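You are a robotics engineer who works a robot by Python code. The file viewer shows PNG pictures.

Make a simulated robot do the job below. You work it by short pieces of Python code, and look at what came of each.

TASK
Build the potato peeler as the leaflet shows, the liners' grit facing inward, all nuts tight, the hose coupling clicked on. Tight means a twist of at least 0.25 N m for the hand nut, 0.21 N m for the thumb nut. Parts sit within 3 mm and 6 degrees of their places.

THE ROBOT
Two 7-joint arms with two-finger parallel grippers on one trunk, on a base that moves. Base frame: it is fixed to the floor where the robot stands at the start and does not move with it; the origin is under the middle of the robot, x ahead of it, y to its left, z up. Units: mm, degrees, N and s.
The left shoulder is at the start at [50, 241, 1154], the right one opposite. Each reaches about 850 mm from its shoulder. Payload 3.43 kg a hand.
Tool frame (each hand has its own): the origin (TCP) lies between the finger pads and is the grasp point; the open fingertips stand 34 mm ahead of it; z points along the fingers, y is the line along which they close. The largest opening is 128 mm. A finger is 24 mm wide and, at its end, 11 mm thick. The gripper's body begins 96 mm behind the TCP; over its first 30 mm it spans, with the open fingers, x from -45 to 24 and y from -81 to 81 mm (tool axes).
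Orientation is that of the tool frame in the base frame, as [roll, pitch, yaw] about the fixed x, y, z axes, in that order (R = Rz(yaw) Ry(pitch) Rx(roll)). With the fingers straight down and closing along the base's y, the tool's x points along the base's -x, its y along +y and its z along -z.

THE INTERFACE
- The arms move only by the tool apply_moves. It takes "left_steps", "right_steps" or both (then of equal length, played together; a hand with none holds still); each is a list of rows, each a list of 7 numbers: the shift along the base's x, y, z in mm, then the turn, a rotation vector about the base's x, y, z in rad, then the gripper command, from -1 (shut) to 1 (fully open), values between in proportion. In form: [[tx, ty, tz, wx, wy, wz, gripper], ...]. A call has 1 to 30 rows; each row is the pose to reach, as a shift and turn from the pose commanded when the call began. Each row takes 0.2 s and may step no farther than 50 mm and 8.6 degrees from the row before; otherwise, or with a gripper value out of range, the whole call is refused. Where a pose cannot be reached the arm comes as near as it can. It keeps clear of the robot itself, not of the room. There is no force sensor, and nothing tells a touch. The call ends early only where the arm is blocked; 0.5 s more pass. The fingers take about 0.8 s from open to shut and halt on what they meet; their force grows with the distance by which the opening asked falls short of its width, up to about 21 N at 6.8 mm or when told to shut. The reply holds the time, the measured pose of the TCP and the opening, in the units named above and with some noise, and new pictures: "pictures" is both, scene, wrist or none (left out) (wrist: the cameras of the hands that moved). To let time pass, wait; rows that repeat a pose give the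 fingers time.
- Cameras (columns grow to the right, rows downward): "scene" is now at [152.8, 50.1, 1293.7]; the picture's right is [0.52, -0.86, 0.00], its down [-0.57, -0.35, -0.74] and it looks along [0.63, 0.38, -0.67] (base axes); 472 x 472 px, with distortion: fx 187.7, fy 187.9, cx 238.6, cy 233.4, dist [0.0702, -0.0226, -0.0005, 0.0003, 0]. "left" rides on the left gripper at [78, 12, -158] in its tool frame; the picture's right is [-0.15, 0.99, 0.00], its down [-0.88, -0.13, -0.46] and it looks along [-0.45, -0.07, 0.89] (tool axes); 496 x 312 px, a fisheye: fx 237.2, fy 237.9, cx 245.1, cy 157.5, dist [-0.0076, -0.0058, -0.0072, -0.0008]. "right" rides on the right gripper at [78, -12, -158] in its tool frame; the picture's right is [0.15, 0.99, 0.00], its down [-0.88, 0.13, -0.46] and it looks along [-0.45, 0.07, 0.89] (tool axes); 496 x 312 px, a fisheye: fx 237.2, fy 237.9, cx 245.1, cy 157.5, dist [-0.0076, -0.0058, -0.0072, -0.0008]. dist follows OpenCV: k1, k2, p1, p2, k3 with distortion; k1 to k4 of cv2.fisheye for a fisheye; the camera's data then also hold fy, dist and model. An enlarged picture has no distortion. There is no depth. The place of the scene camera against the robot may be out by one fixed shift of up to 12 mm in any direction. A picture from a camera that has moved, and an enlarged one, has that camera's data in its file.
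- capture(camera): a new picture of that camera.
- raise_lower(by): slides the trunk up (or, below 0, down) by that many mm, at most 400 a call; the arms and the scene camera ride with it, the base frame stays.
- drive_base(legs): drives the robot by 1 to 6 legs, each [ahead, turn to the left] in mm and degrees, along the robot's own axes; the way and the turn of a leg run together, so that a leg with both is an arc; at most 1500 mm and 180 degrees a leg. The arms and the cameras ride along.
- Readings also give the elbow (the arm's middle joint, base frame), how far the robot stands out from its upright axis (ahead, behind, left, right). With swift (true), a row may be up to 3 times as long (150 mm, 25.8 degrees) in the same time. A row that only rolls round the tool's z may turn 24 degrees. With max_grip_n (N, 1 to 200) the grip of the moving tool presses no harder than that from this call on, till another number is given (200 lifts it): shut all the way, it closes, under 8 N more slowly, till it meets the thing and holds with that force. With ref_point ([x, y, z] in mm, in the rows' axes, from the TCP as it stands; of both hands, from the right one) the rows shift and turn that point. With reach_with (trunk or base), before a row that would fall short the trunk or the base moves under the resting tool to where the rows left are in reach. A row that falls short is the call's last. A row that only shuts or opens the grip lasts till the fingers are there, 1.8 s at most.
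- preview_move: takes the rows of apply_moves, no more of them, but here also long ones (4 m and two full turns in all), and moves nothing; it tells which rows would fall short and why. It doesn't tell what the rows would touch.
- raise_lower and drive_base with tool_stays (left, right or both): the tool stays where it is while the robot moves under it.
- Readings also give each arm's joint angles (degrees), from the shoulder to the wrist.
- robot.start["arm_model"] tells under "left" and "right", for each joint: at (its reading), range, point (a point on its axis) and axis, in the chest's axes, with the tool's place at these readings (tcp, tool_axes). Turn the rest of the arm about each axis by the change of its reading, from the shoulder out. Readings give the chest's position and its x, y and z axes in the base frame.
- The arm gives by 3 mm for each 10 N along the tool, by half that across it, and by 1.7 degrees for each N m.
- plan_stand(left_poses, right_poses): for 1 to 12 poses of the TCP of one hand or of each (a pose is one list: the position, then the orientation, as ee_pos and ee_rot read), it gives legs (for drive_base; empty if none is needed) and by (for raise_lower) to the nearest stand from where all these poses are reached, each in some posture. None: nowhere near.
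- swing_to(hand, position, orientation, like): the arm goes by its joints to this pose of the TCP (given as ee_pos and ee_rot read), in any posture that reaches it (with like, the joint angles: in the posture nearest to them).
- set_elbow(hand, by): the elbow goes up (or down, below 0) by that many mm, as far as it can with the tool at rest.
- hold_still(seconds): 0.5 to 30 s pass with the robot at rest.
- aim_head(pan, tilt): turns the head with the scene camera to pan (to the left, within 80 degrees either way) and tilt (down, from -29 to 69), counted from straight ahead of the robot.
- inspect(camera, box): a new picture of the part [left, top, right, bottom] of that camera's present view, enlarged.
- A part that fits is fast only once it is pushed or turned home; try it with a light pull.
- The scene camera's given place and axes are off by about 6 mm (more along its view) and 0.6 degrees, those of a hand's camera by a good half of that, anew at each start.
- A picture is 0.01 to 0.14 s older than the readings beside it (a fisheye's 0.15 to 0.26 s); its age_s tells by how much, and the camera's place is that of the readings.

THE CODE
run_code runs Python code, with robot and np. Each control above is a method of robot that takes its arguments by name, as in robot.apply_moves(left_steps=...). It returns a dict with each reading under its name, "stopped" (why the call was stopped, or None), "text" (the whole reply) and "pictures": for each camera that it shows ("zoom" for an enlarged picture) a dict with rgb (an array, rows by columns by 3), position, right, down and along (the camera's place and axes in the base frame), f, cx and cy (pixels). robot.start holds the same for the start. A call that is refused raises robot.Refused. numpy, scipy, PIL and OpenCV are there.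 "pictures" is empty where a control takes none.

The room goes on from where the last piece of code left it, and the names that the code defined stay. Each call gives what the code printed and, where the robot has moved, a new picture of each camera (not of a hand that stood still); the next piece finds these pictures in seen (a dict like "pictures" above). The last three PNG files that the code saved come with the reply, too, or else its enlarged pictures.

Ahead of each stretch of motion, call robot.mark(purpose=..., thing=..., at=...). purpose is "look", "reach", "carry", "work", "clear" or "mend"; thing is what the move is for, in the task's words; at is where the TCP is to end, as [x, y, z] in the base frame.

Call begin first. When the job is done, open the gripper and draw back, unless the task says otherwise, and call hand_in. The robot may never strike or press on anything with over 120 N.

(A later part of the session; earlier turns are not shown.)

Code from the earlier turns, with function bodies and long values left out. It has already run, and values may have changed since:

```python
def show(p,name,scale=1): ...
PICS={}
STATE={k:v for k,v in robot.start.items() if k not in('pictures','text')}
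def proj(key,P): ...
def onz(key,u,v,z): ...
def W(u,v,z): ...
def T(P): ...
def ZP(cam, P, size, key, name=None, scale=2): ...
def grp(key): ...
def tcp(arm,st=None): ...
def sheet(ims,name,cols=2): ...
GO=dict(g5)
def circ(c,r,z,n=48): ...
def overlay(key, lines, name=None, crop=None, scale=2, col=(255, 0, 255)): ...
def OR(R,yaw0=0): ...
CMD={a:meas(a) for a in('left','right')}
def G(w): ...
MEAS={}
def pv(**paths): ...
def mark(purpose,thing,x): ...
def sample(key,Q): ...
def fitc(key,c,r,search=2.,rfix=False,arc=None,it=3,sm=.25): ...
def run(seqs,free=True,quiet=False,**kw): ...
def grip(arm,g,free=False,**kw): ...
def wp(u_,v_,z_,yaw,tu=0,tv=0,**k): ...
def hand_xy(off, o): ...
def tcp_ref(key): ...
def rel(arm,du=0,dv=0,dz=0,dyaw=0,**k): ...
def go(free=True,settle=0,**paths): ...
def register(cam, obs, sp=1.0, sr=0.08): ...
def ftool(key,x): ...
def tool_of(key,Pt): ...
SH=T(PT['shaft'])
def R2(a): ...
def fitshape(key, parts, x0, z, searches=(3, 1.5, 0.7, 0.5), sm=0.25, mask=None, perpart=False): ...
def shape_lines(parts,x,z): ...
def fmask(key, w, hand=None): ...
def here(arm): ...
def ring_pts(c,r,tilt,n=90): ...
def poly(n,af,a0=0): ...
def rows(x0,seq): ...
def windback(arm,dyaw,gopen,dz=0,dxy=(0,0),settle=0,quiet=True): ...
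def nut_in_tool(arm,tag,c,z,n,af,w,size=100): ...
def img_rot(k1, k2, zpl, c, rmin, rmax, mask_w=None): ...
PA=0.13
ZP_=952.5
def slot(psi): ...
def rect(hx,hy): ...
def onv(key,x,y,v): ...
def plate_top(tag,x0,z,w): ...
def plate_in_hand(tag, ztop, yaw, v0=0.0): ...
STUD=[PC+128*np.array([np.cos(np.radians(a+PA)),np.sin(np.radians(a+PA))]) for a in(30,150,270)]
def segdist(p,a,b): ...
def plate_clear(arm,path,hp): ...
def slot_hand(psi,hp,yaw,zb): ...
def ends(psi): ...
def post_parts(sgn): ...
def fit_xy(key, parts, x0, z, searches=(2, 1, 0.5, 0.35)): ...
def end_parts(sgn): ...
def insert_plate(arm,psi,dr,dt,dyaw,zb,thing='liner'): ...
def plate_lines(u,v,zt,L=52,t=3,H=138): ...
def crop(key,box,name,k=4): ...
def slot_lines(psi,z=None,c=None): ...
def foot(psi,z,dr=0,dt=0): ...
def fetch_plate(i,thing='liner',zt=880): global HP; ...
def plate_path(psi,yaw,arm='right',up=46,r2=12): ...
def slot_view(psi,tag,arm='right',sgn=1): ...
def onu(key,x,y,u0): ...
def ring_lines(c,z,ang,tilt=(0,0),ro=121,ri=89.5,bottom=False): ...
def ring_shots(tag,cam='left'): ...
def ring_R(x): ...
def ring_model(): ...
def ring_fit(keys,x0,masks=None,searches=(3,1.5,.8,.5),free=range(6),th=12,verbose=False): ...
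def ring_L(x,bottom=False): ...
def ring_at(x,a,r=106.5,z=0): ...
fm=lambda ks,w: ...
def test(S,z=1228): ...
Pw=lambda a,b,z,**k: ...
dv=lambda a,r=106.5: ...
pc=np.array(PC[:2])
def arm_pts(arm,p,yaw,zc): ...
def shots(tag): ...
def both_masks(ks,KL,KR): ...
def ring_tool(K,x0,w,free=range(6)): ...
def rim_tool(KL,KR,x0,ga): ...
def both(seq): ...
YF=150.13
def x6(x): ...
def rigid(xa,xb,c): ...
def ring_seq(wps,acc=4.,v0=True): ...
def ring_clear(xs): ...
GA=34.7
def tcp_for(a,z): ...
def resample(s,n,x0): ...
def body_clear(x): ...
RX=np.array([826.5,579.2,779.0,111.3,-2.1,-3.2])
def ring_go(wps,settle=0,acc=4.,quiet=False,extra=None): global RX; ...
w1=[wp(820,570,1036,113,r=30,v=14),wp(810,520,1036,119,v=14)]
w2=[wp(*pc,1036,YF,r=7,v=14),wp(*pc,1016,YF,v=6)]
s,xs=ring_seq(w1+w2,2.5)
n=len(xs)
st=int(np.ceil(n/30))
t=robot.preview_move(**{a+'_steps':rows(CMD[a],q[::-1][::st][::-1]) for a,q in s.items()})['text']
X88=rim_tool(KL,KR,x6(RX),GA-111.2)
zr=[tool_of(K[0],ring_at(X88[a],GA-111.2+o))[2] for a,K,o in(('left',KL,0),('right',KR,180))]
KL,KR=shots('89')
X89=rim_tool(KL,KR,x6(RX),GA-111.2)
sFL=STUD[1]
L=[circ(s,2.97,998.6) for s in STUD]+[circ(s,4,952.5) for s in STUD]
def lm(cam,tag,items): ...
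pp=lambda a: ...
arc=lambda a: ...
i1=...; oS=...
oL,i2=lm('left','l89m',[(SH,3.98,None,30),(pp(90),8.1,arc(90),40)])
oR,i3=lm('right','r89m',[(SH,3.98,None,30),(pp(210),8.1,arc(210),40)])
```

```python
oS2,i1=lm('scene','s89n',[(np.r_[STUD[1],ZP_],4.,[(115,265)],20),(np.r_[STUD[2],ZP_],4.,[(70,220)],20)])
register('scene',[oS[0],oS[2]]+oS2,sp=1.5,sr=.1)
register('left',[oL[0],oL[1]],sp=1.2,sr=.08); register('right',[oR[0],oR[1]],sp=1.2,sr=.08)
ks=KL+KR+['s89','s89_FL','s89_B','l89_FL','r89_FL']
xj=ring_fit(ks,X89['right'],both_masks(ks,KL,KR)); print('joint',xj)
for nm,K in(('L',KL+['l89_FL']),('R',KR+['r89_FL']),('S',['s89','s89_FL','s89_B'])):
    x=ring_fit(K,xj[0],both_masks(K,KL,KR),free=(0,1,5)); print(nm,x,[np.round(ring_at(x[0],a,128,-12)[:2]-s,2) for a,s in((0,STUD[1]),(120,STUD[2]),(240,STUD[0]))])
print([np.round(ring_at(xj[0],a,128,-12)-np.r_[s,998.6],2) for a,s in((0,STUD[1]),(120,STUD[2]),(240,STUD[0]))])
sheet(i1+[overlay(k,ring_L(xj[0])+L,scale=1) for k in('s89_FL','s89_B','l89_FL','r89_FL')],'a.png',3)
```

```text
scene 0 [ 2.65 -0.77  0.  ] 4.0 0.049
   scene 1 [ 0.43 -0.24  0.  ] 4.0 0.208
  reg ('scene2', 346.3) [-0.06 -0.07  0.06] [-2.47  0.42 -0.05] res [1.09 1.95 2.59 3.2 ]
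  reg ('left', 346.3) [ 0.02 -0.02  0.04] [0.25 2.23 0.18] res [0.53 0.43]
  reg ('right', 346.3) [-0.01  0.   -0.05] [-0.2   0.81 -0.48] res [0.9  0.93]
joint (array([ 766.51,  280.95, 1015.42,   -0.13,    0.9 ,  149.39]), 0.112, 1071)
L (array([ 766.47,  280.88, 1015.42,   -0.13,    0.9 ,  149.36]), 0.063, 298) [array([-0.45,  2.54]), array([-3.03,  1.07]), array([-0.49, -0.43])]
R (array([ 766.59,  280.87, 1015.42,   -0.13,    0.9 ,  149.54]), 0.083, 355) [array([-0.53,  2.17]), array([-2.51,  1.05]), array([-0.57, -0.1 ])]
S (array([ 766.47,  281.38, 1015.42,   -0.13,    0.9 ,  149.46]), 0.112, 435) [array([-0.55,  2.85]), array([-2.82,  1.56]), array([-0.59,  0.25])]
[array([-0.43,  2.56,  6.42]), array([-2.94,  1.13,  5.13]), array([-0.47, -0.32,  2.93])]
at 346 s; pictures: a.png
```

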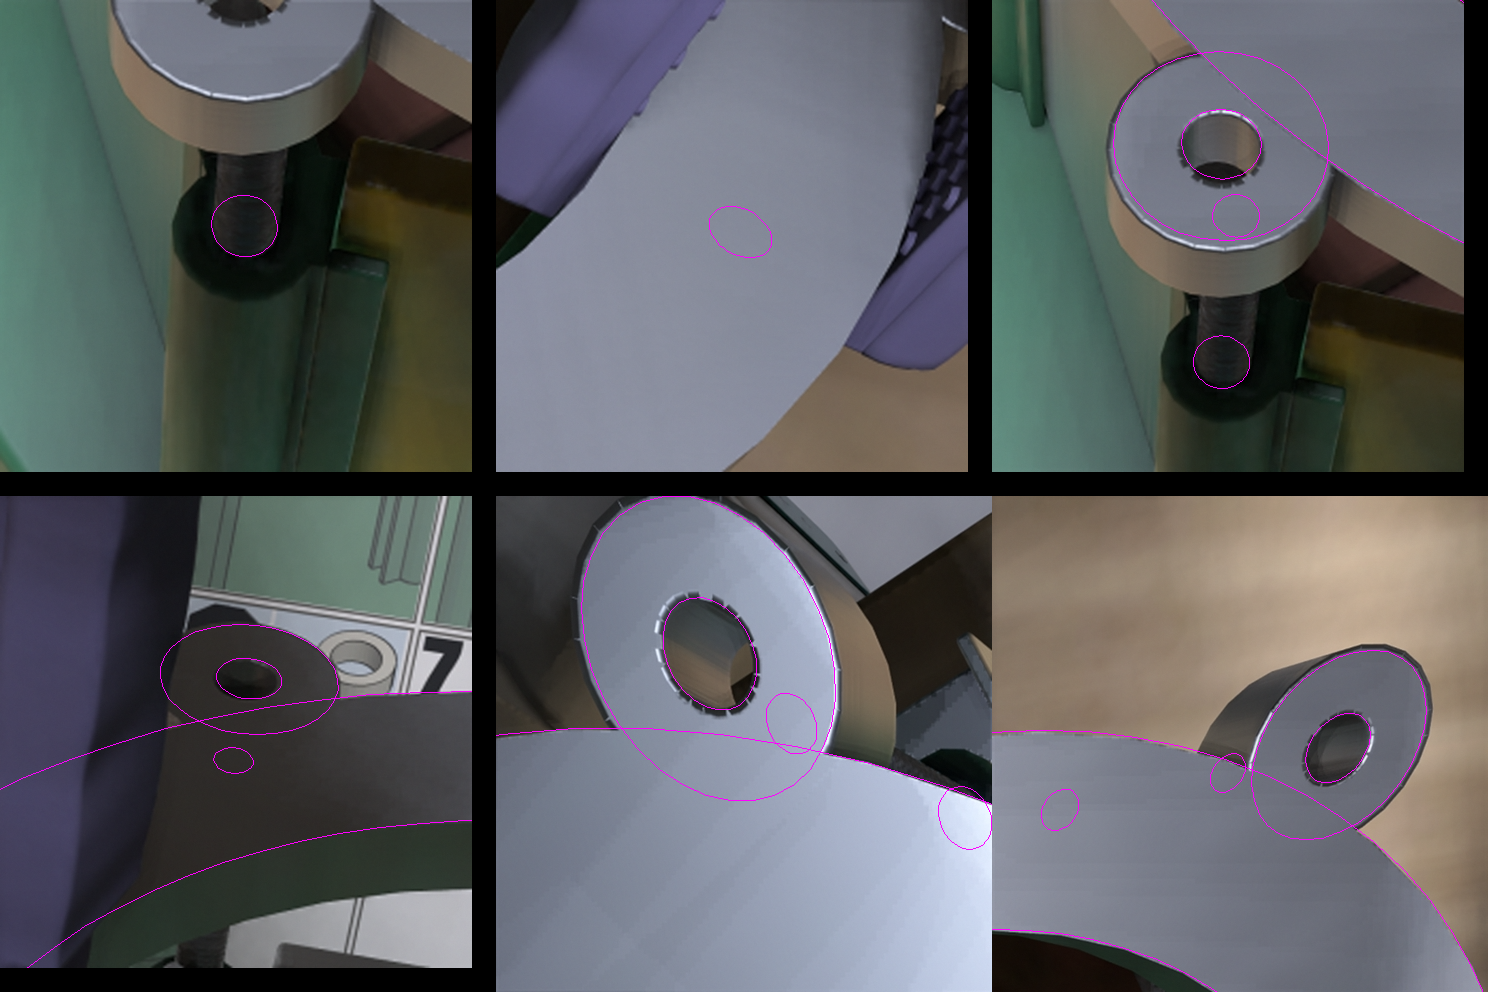

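```python
RX=np.array([766.5,281.0,1015.4,149.45,-.13,.9])
ring_go([wp(*pc,1012.6,YF,0,0,v=2.5)],settle=2,acc=2.5)
def ring_now(tag):
    KL,KR=shots(tag); ZP('scene',W(*pc,RX[2]-10),190,'s'+tag); ZP('scene',W(*sFL,995),36,'s'+tag+'F'); ZP('left',W(*sFL,RX[2]-5),44,'l'+tag+'F'); ZP('right',W(*sFL,RX[2]-20),50,'r'+tag+'F')
    oS,_=lm('scene','s'+tag+'m',[(SH,3.98,None,24),(np.r_[STUD[1],ZP_],4.,[(115,265)],20),(pp(210),8.1,arc(210),24)]); oL,_=lm('left','l'+tag+'m',[(SH,3.98,None,30),(pp(90),8.1,arc(90),40)]); oR,_=lm('right','r'+tag+'m',[(SH,3.98,None,30),(pp(210),8.1,arc(210),40)])
    register('scene',oS,sp=1.5,sr=.1); register('left',oL,sp=1.2); register('right',oR,sp=1.2)
    G_={'L':KL+['l'+tag+'F'],'R':KR+['r'+tag+'F'],'S':['s'+tag,'s'+tag+'F']}; ks=sum(G_.values(),[])
    xj=ring_fit(ks,x6(RX),both_masks(ks,KL,KR)); print('joint',xj)
    for nm,K in G_.items(): print(nm,ring_fit(K,xj[0],both_masks(K,KL,KR),free=(0,1,5)))
    print([np.round(ring_at(xj[0],a,128,-12)-np.r_[s,998.6],2) for a,s in((0,STUD[1]),(120,STUD[2]),(240,STUD[0]))])
    overlay('s'+tag+'F',ring_L(xj[0])+L,'a.png'); return xj[0]
XJ=ring_now('90')
```

```text
t=347.5 left n=5 at [ 799.38  380.57 1027.98  -15.65    1.05    2.79] err [ 1.82 -0.64 -0.59  0.25  0.28  0.11] w 29.1 q [106, 4, -90, 80, 108, -97, 44] chest z 1149.0
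t=347.5 right n=5 at [ 738.38  177.8  1031.08  -15.8     0.89    2.45] err [ 0.08 -0.44 -0.29 -0.04  0.09  0.03] w 29.1 q [99, 58, -74, 130, -68, 104, -71] chest z 1149.0
   scene 0 [ 1.69 -0.54  0.  ] 3.97 0.006
   scene 1 [ 2.62 -0.86  0.  ] 4.0 0.04
   scene 2 [ 1.82 -1.23  0.  ] 8.1 0.09
   left 0 [-0.14 -0.24  0.  ] 3.99 0.008
   left 1 [-0.24 -0.26  0.  ] 8.1 0.064
   right 0 [ 0.09 -0.13  0.  ] 4.0 0.009
   right 1 [ 0.06 -0.8   0.  ] 8.1 0.048
  reg ('scene2', 347.5) [-0.02 -0.02  0.01] [-1.88  0.42 -0.76] res [1.61 2.71 0.99]
  reg ('left', 347.5) [ 0.    0.   -0.01] [0.13 0.28 0.05] res [0.17 0.18]
  reg ('right', 347.5) [-0.02  0.   -0.07] [-0.23  0.66 -0.38] res [1.06 1.06]
joint (array([ 768.4 ,  280.  , 1012.56,    0.32,    0.2 ,  150.33]), 0.115, 1034)
L (array([ 768.38,  279.89, 1012.56,    0.32,    0.2 ,  150.12]), 0.08, 299)
R (array([ 768.45,  280.  , 1012.56,    0.32,    0.2 ,  150.38]), 0.09, 349)
S (array([ 768.15,  280.53, 1012.56,    0.32,    0.2 ,  150.72]), 0.144, 389)
[array([ 0.54, -0.12,  2.69]), array([1.21, 0.27, 1.25]), array([0.53, 0.66, 1.94])]
at 347 s; pictures: scene, right, a.png
```

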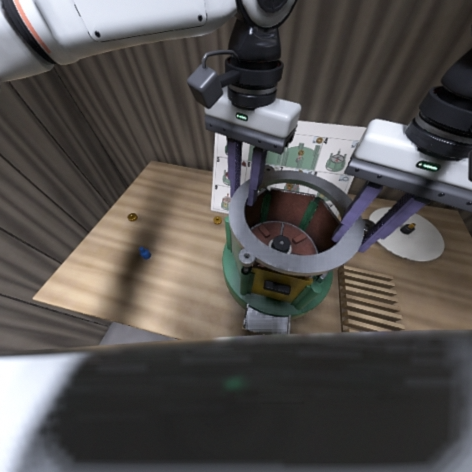

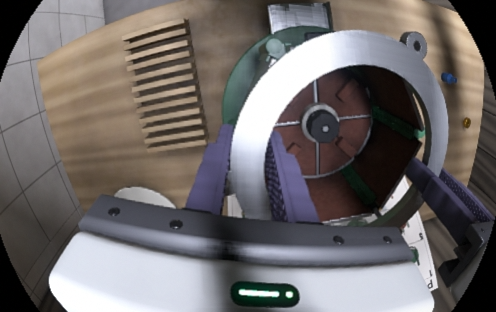

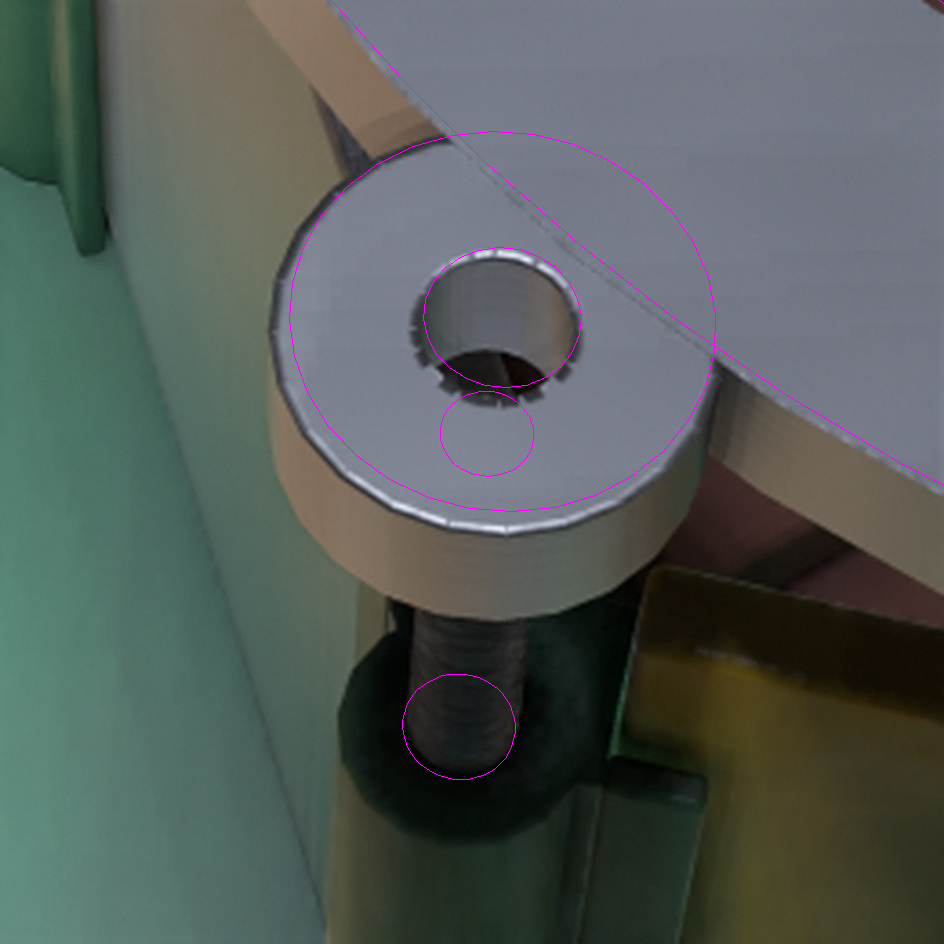

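```python
RX=np.array([768.3,280.0,1012.6,150.28,.25,.2])
ring_go([wp(*pc,1011.4,YF,0,0,v=1.5,r=.5),wp(*pc,1003,YF,v=2.5)],settle=1,acc=2.)
KL,KR=shots('91'); X91=rim_tool(KL,KR,x6(RX),GA-111.2)
ZP('scene',W(*sFL,995),36,'s91F','a.png'); ZP('scene',W(*STUD[0],1000),24,'s91B','b.png')
```

```text
t=348.7 left n=6 at [ 798.44  380.53 1018.3   -16.01    0.69    2.68] err [ 1.36 -0.47 -0.33  0.03  0.16  0.21] w 29.1 q [105, 5, -90, 81, 107, -96, 44] chest z 1149.0
t=348.7 right n=6 at [ 737.58  177.63 1021.88  -16.08    0.56    2.39] err [ 0.31 -0.57 -0.23 -0.16 -0.    0.16] w 29.1 q [98, 57, -74, 131, -69, 103, -71] chest z 1149.0
left ring [ 767.48  278.75 1003.63    0.05   -0.23  149.84] rim in tool [ 0.04  0.42 14.28] tilt in tool x,y [ 2.94 -0.27] 0.048 262
right ring [ 768.23  278.45 1003.49   -0.32    0.05  149.68] rim in tool [-0.43 -0.74 17.67] tilt in tool x,y [2.43 0.17] 0.051 275
at 349 s; pictures: scene, right, left, a.png, b.png
```

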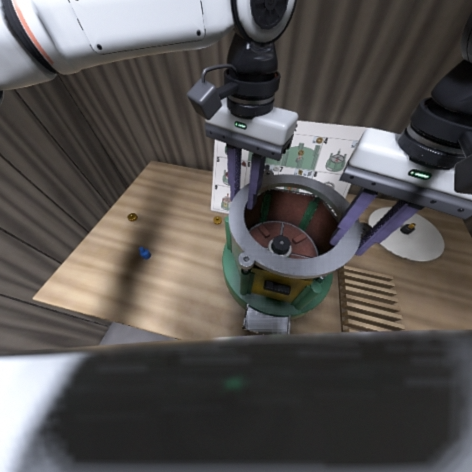

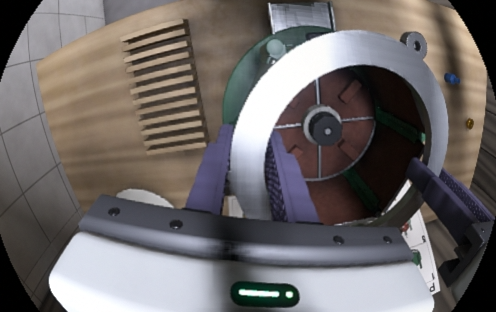

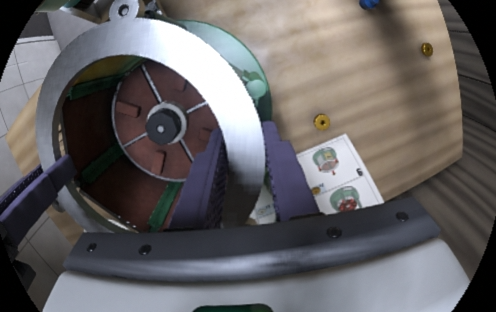

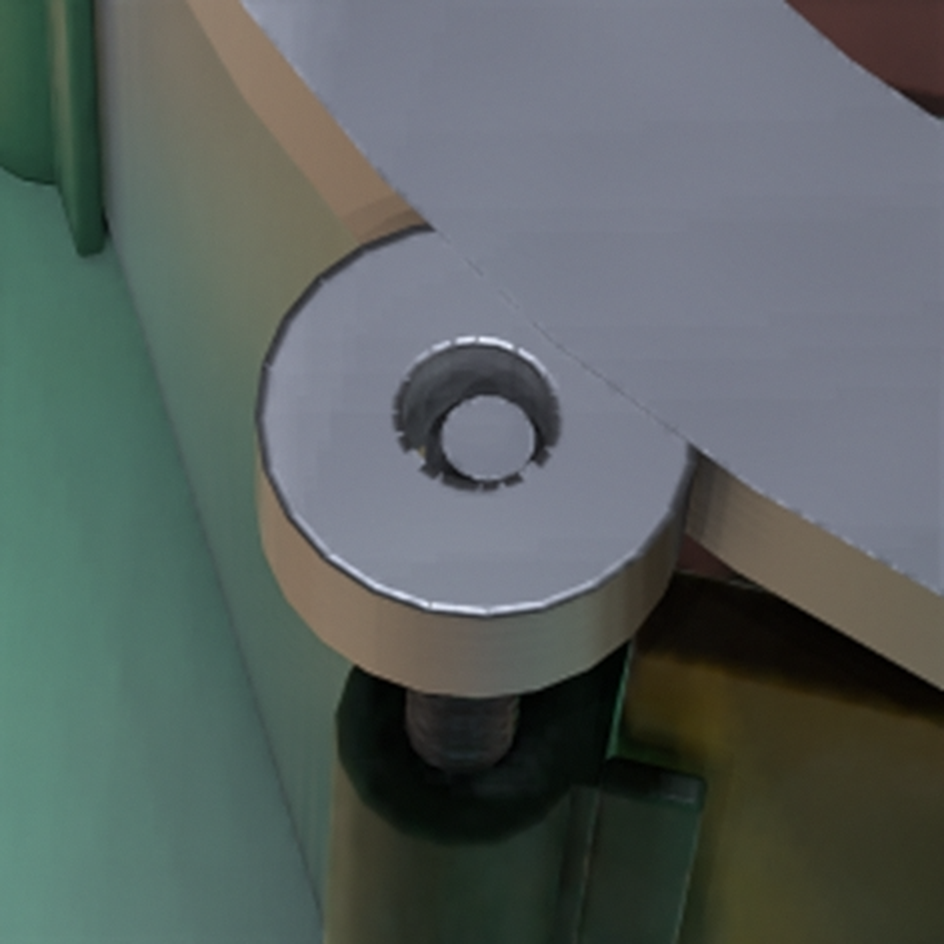

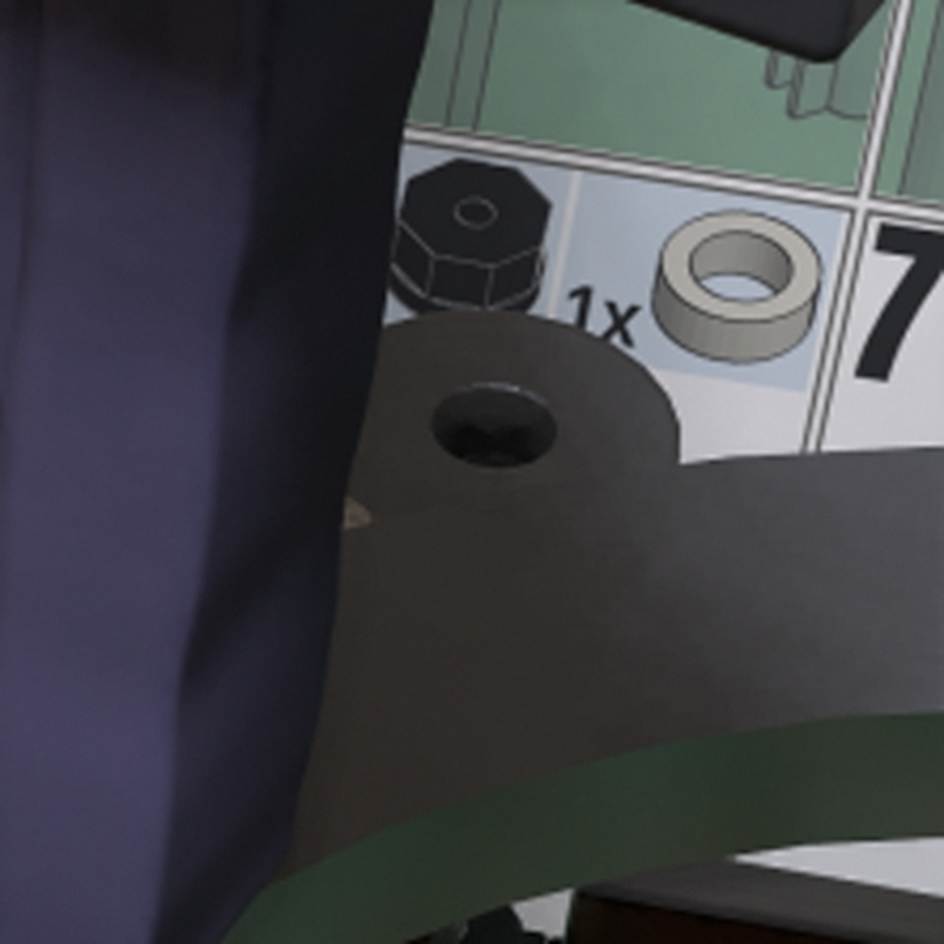

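```python
ring_go([wp(*pc,979.6,YF,v=6)],settle=1,acc=2.5)
KL,KR=shots('92'); X92=rim_tool(KL,KR,x6(RX),GA-111.2)
assert max(MEAS[a][2]-here(a)[2] for a in CMD)<3
mark('clear','top ring',[*here('right')[:2],1050])
run({a:[(CMD[a].copy(),G(44))] for a in CMD},False)
KL,KR=shots('93')
for a,K in(('left',KL),('right',KR)): print(a,ring_tool(K,x6(RX),44))
ZP('scene',W(*pc,975),190,'s93','a.png')
ZP('left',W(893.8,490.5,770),40,'l93_nM','b.png'); ZP('scene',W(893.8,490.5,770),24,'s93_nM','c.png')
```

```text
t=350.0 left n=6 at [797.78 381.31 995.38 -15.93   0.84   2.68] err [0.7  0.31 0.15 0.12 0.31 0.2 ] w 29.2 q [103, 5, -91, 82, 105, -94, 45] chest z 1149.1
t=350.0 right n=6 at [737.21 177.99 999.46 -16.04   0.67   2.48] err [-0.06 -0.21  0.75 -0.12  0.12  0.26] w 29.1 q [95, 58, -76, 132, -73, 101, -71] chest z 1149.1
left ring [767.24 280.75 981.25   0.35  -0.11 149.92] rim in tool [ 0.03  0.39 14.24] tilt in tool x,y [ 2.82 -0.33] 0.047 259
right ring [768.23 279.98 981.45  -0.07   0.11 150.38] rim in tool [-1.57 -0.73 17.63] tilt in tool x,y [2.45 0.12] 0.051 274
t=351.0 left n=1 at [797.06 379.93 993.97 -16.     0.86   2.68] err [-0.02 -1.07 -1.26  0.05  0.33  0.2 ] w 43.9 q [103, 5, -91, 83, 105, -94, 45] chest z 1149.0
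t=351.0 right n=1 at [736.94 178.8  997.8  -16.01   0.67   2.48] err [-0.32  0.61 -0.9  -0.09  0.11  0.26] w 44.2 q [95, 58, -76, 132, -73, 101, -71] chest z 1149.0
left (array([767.95, 279.23, 979.57,   0.41,   0.  , 149.89]), array([   0.18, -105.44,   14.04]), 0.045)
right (array([767.8 , 279.61, 981.4 ,  -0.03,   0.14, 150.41]), array([ -2.31, 104.58,  16.73]), 0.053)
at 351 s; pictures: scene, right, left, a.png, b.png, c.png
```

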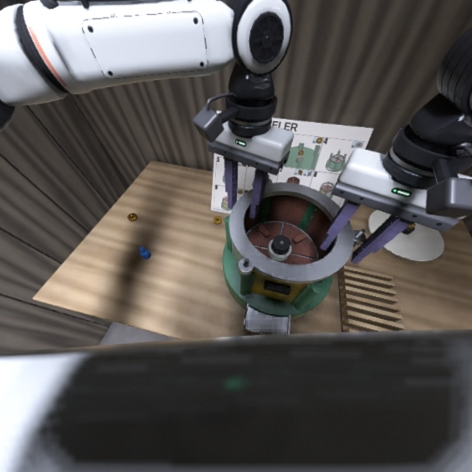

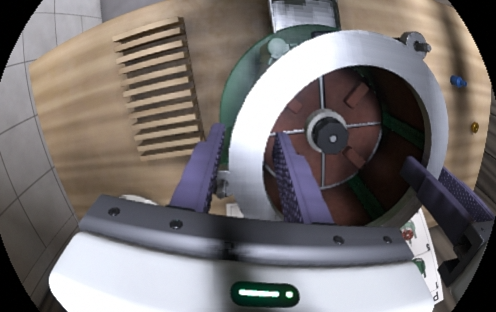

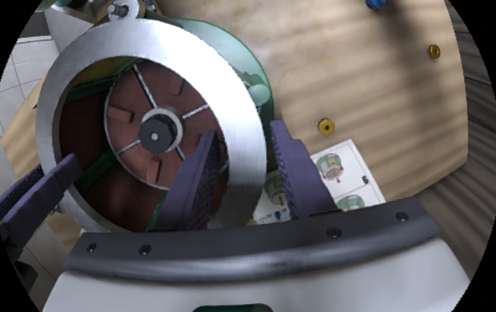

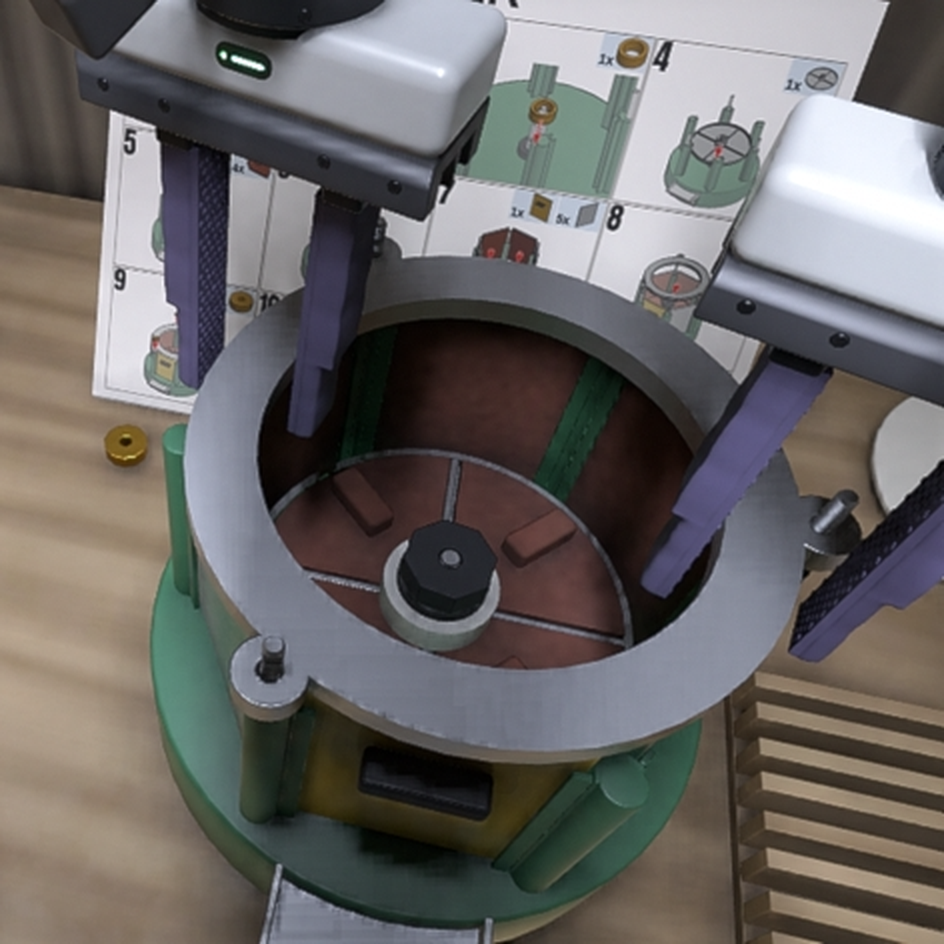

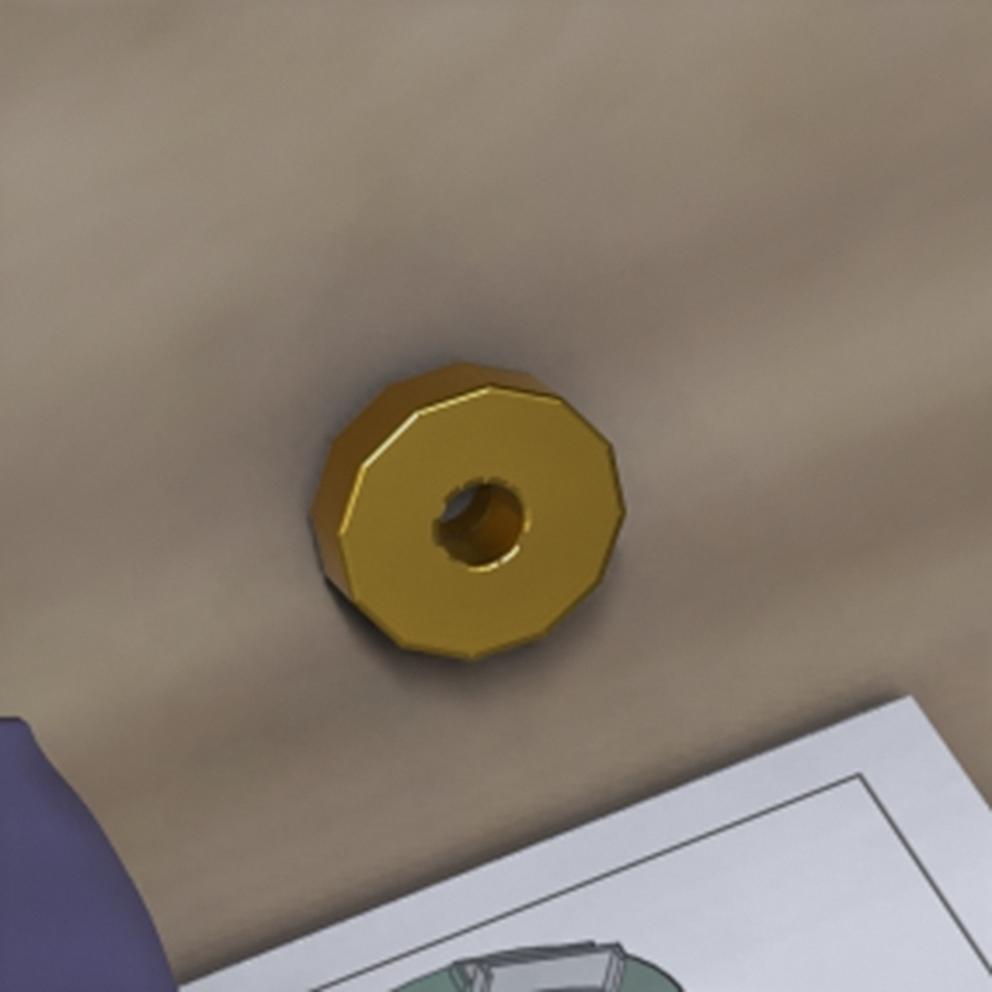

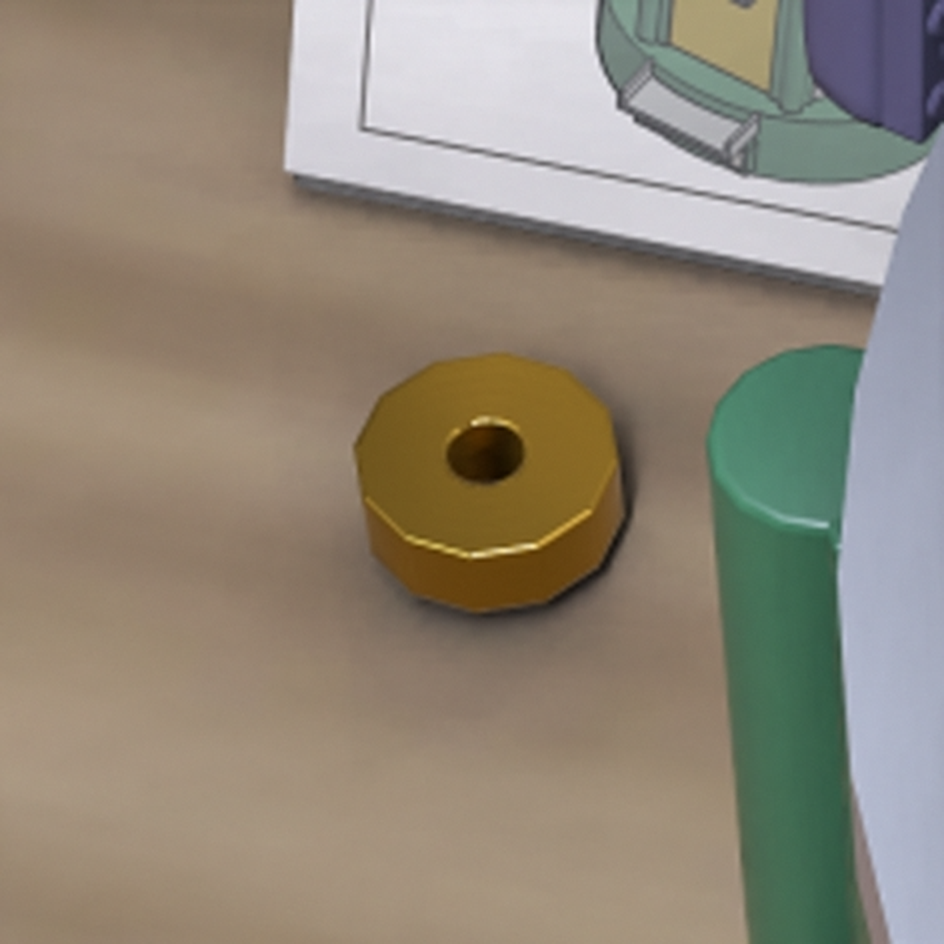

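```python
def nut_fit(key,c,z,af=28.1,masks=None,search=3):
    c_,r_,e=fitc(key,[c[0],c[1],z],14.3,search); best=None; a=np.arange(0,30,1.)
    sc=[nut_score(key,c_,z,x,af) for x in a]; a0=a[int(np.argmax(sc))]
    x,e,pp_=fitshape(key,poly(12,af),[c_[0],c_[1],a0],z,searches=(1,.6,.4),mask=masks); return x,e,np.mean([p for p in pp_ if p is not None])
def nut_score(key,c,z,a,af):
    parts=poly(12,af); Pm=np.concatenate([p[0] for p in parts])@R2(a).T+c[:2]; Nm=np.concatenate([p[1] for p in parts])@R2(a).T
    f=lambda t:sample(key,np.c_[Pm+Nm*t,np.full(len(Pm),z)]); return np.sqrt(np.linalg.norm(f(.2)-f(-.2),axis=1)).mean()
ZP('left',W(833,774,770),36,'l93_nL'); ZP('scene',W(833,774,770),20,'s93_nL'); ZP('scene',W(1057,42,770),20,'s93_nR')
for k,c in(('l93_nM',(894,490.5)),('s93_nM',(894,490.5)),('l93_nL',(833,774)),('s93_nL',(833,774)),('73La',(833,774)),('80La',(833,774)),('s93_nR',(1057,42.3))): print(k,nut_fit(k,c,773.6))
show(PICS['s93_nR'],'a.png',2)
```

```text
l93_nM (array([894.22, 489.5 ,  13.41]), 0.18849598441462964, np.float64(0.17166666666666666))
s93_nM (array([894.91, 489.36,  20.11]), 0.17108817673345028, np.float64(0.17999999999999997))
l93_nL (array([834.71, 774.87,  19.04]), 0.2107206951735065, np.float64(0.16666666666666666))
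s93_nL (array([834.64, 773.27,  19.23]), 0.11473954885853285, np.float64(0.13))
73La (array([832.58, 773.38,  18.55]), 0.12484768028229361, np.float64(-0.13750000000000004))
80La (array([833.56, 773.96,  18.72]), 0.10414730137867544, np.float64(-0.13750000000000004))
s93_nR (array([1057.27,   41.88,   17.7 ]), 0.22626795394712043, np.float64(-0.014166666666666673))
at 351 s; pictures: a.png
```

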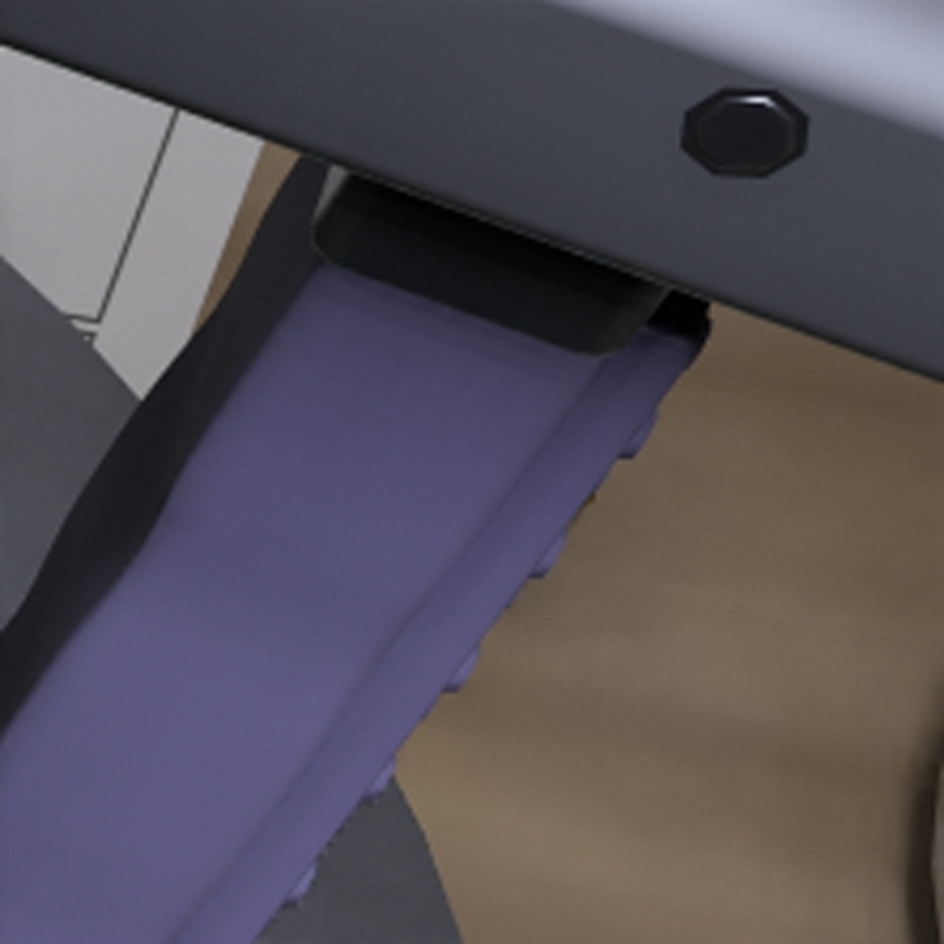

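```python
cs=np.array([T(onz('l93_nM',*p,773.6))[:2] for p in[(490,387),(560,398),(611,447),(625,513),(603,588),(545,640),(472,659),(401,645),(352,598),(340,536),(363,466),(418,413)]]); c=cs.mean(0); d=cs-c
aM=(np.degrees(np.angle(np.exp(12j*np.arctan2(d[:,1],d[:,0])).sum()))/12+15)%30; print(c,aM,np.linalg.norm(d,axis=1).mean())
NM=np.array([894.2,489.7]); yM=aM+30
cl,cr=here('left'),here('right')
pl=[wp(cl[0],cl[1]+2,1055,cl[3],r=22),wp(*NM,1045,yM,r=55),wp(*NM,822,yM,v=40)]
pr=[wp(cr[0],cr[1],1058,cr[3],r=22),wp(900,40,1060,-30)]
pv(left=pl,right=pr)
mark('reach','thumb nut',[*NM,794])
go(left=pl,right=pr,settle=1)
ZP('left',W(*NM,773),64,'l94_n'); x,e,p_=nut_fit('l94_n',NM,773.6+tcp_ref('l94_n')[0][2]-here('left')[2]); print(x,e,p_,tool_of('l94_n',[*x[:2],773.6+tcp_ref('l94_n')[0][2]-here('left')[2]]))
overlay('l94_n',shape_lines(poly(12,28.1),x,773.6),'a.png')
ZP('scene',W(*pc,975),190,'s94','b.png')
```

```text
[894.49 489.66] 24.98497911689308 14.816531787492126
20 rows: every row is in reach
t=355.4 left n=21 at [894.96 489.91 822.31  55.12   0.18  -0.07] err [ 0.76  0.21  0.31  0.13  0.18 -0.07] w 43.9 q [89, 7, -107, 61, 97, -75, 91] chest z 1145.5
t=355.4 right n=21 at [ 899.7    39.97 1059.03  -30.2     0.17    0.13] err [-0.3  -0.03 -0.97 -0.2   0.17  0.13] w 44.2 q [100, 67, -75, 98, -82, 113, -101] chest z 1145.5
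[893.88 490.73  12.64] 0.2014935268797931 0.1958333333333333 [ 1.05  1.55 48.56]
at 355 s; pictures: scene, right, left, a.png, b.png
```

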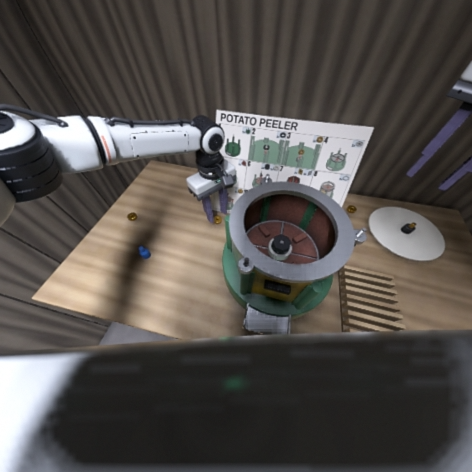

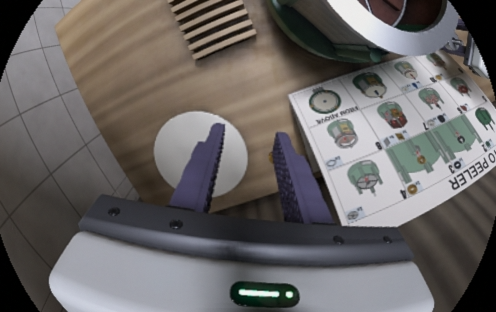

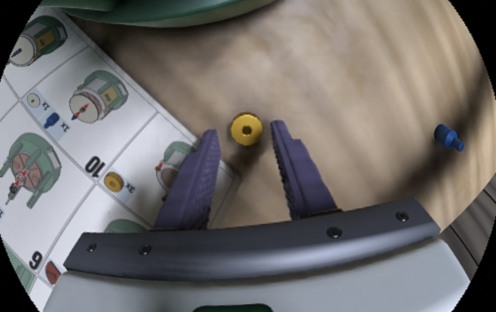

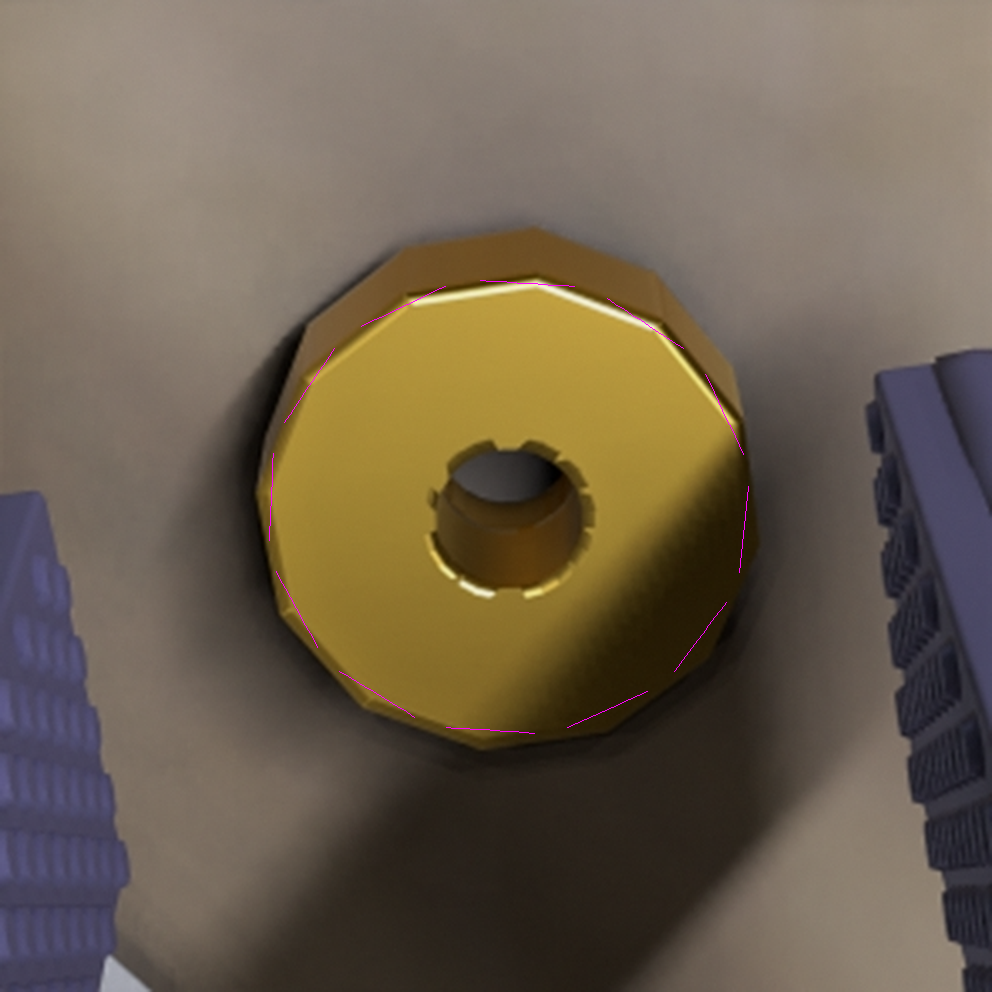

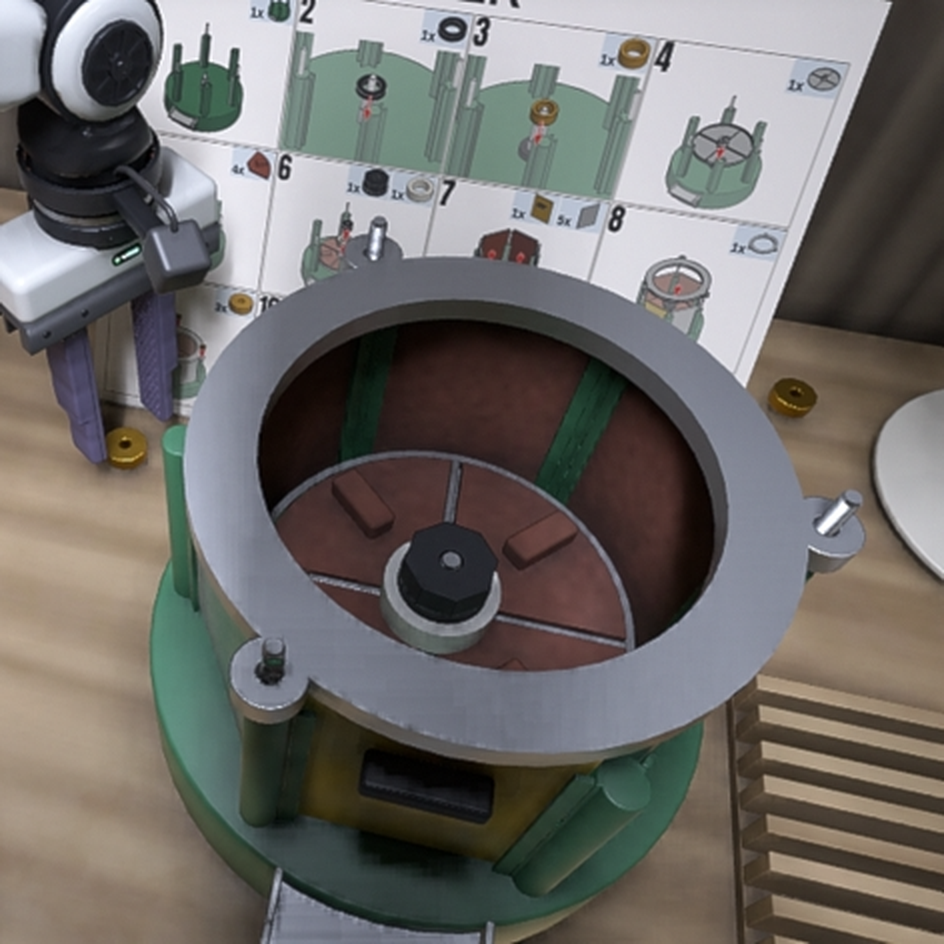

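```python
def nut_fit(key,c,z,masks=None,search=3):
    c_,r_,e=fitc(key,[c[0],c[1],z],14.4,search); best=(0,)
    def score(cc,a,af):
        parts=poly(12,af); Pm=np.concatenate([p[0] for p in parts])@R2(a).T+cc; Nm=np.concatenate([p[1] for p in parts])@R2(a).T; zz=np.full(len(Pm),z)
        w=np.prod([m(Pm,zz) for m in masks],0) if masks else np.ones(len(Pm)); f=lambda t:sample(key,np.c_[Pm+Nm*t,zz]); return (np.sqrt(np.linalg.norm(f(.15)-f(-.15),axis=1))*w).sum()/w.sum()
    ch_,rh,eh=fitc(key,c_,4.5,1.)
    for cc in(c_[:2],ch_[:2]):
        for af in(27.8,28.2,28.6,29.):
            for a in np.arange(0,30,1.5):
                s=score(cc,a,af)
                if s>best[0]: best=(s,cc,a,af)
    x,e,pp_=fitshape(key,poly(12,best[3]),[*best[1],best[2]],z,searches=(.6,.4,.3),mask=masks[0] if masks else None)
    return x,best[3],round(e,2),ch_[:2]-x[:2],round(rh,2)
print(nut_fit('l94_n',NM,773.6))
d=hand_xy([1.,1.,0],[yM,0,0])
go(free=False,left=[rel('left',d[0],d[1],794.2-here('left')[2],v=14)])
grip('left',-1)
def nut_hand(arm,tag,zt=20.,name=None):
    P,R=tcp(arm); ZP(arm,P+R@[0,0,zt],64,tag); c=ftool(tag,[0,0,zt]); x,af,e,dh,rh=nut_fit(tag,c,c[2],[fmask(tag,STATE[arm+'_width'])])
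    o=tool_of(tag,[x[0],x[1],c[2]]); ya=OR(tcp_ref(tag)[1],CMD[arm][3])[0]; print('nut in tool',o,'flat angle',round((x[2]-ya+15)%30-15,1),'af',af,e,'hole',dh,rh)
    if name: overlay(tag,shape_lines(poly(12,af),x,c[2])+[circ(x[:2]+dh,rh,c[2])],name)
    return o
ON=nut_hand('left','l95_n',20.2,'a.png')
```

```text
(array([894.24, 491.1 ,  25.46]), 28.6, 0.08, array([-0.35, -0.27]), np.float64(4.83))
t=356.3 left n=3 at [893.85 490.11 794.49  55.12   0.1   -0.06] err [ 0.66  0.56  0.29  0.07  0.01 -0.02] w 43.8 q [86, 6, -107, 59, 95, -73, 91] chest z 1145.6
t=357.3 left n=1 at [893.96 490.1  794.48  55.02   0.04  -0.13] err [ 0.77  0.55  0.28 -0.04 -0.06 -0.09] w 29.2 q [86, 7, -107, 59, 95, -73, 91] chest z 1145.5
nut in tool [-0.72 -0.07 20.2 ] flat angle 0.5 af 28.6 0.05 hole [ 0.   -0.32] 4.52
at 357 s; pictures: scene, left, a.png
```

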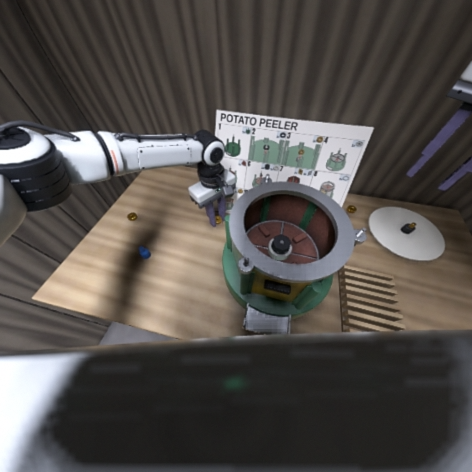

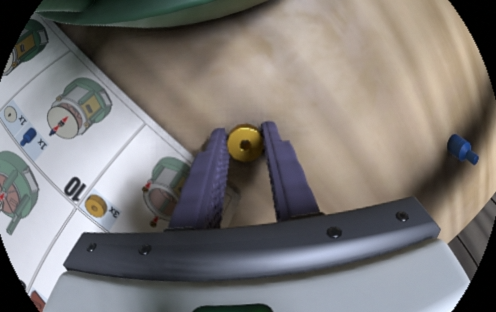

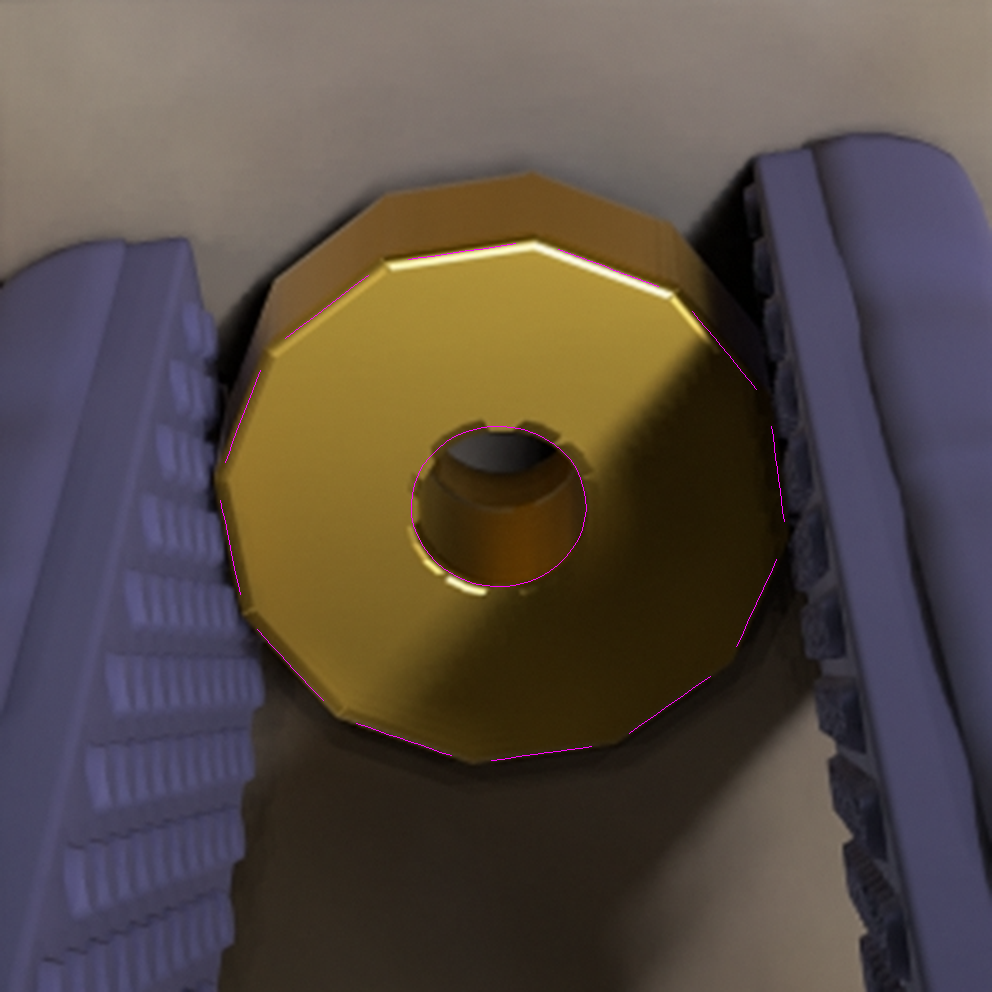

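```python
ZP('scene',W(*pc,975),190,'s95'); ks=['s95']; obs=[]
for i,s in enumerate(STUD):
    k=f's95_{i}'; ZP('scene',W(*s,988),26,k); ks.append(k); GO.pop(grp(k),None); c,r_,e=fitc(k,[*s,998.6],2.97,3.5); print(i,c[:2]-s,r_,e); obs.append((W(*s,998.6),k,*proj(k,W(*c))[0]))
o,_=lm('scene','s95m',[(SH,3.98,None,24)]); register('scene',obs+o,sp=2,sr=.2)
xr=ring_fit(ks,[*pc,980.5,0,0,YF]); print(xr); xr=ring_fit(ks,[*pc,980.5,0,0,YF],free=(0,1,2,5)); print(xr); XRING=xr[0]
print([np.round(ring_at(XRING,a,128)[:2]-s,2) for a,s in((240,STUD[0]),(0,STUD[1]),(120,STUD[2]))])
sheet([overlay(k,ring_L(XRING)+[circ(s,2.97,998.6) for s in STUD]+[circ(s,4,XRING[2]) for s in STUD],scale=1) for k in ks[1:]],'a.png',3)
```

```text
0 [ 1.25 -0.88] 2.949003895999519 0.03470059596520427
1 [ 1.8 -1. ] 2.949108216681815 0.03801854502079995
2 [ 1.59 -0.61] 2.959323939646309 0.014473750169884805
   scene 0 [ 1.71 -0.52  0.  ] 3.98 0.015
  reg ('scene2', 357.3) [-0.03 -0.02 -0.03] [-2.26  0.59  0.39] res [0.35 0.31 0.32 0.82]
(array([766.92, 280.53, 980.7 ,  -0.01,   0.07, 150.11]), 0.121, 698)
(array([767.  , 280.51, 980.58,   0.  ,   0.  , 150.08]), 0.13, 697)
[array([-0.55,  0.62]), array([-0.55,  0.81]), array([-0.72,  0.71])]
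at 357 s; pictures: a.png
```

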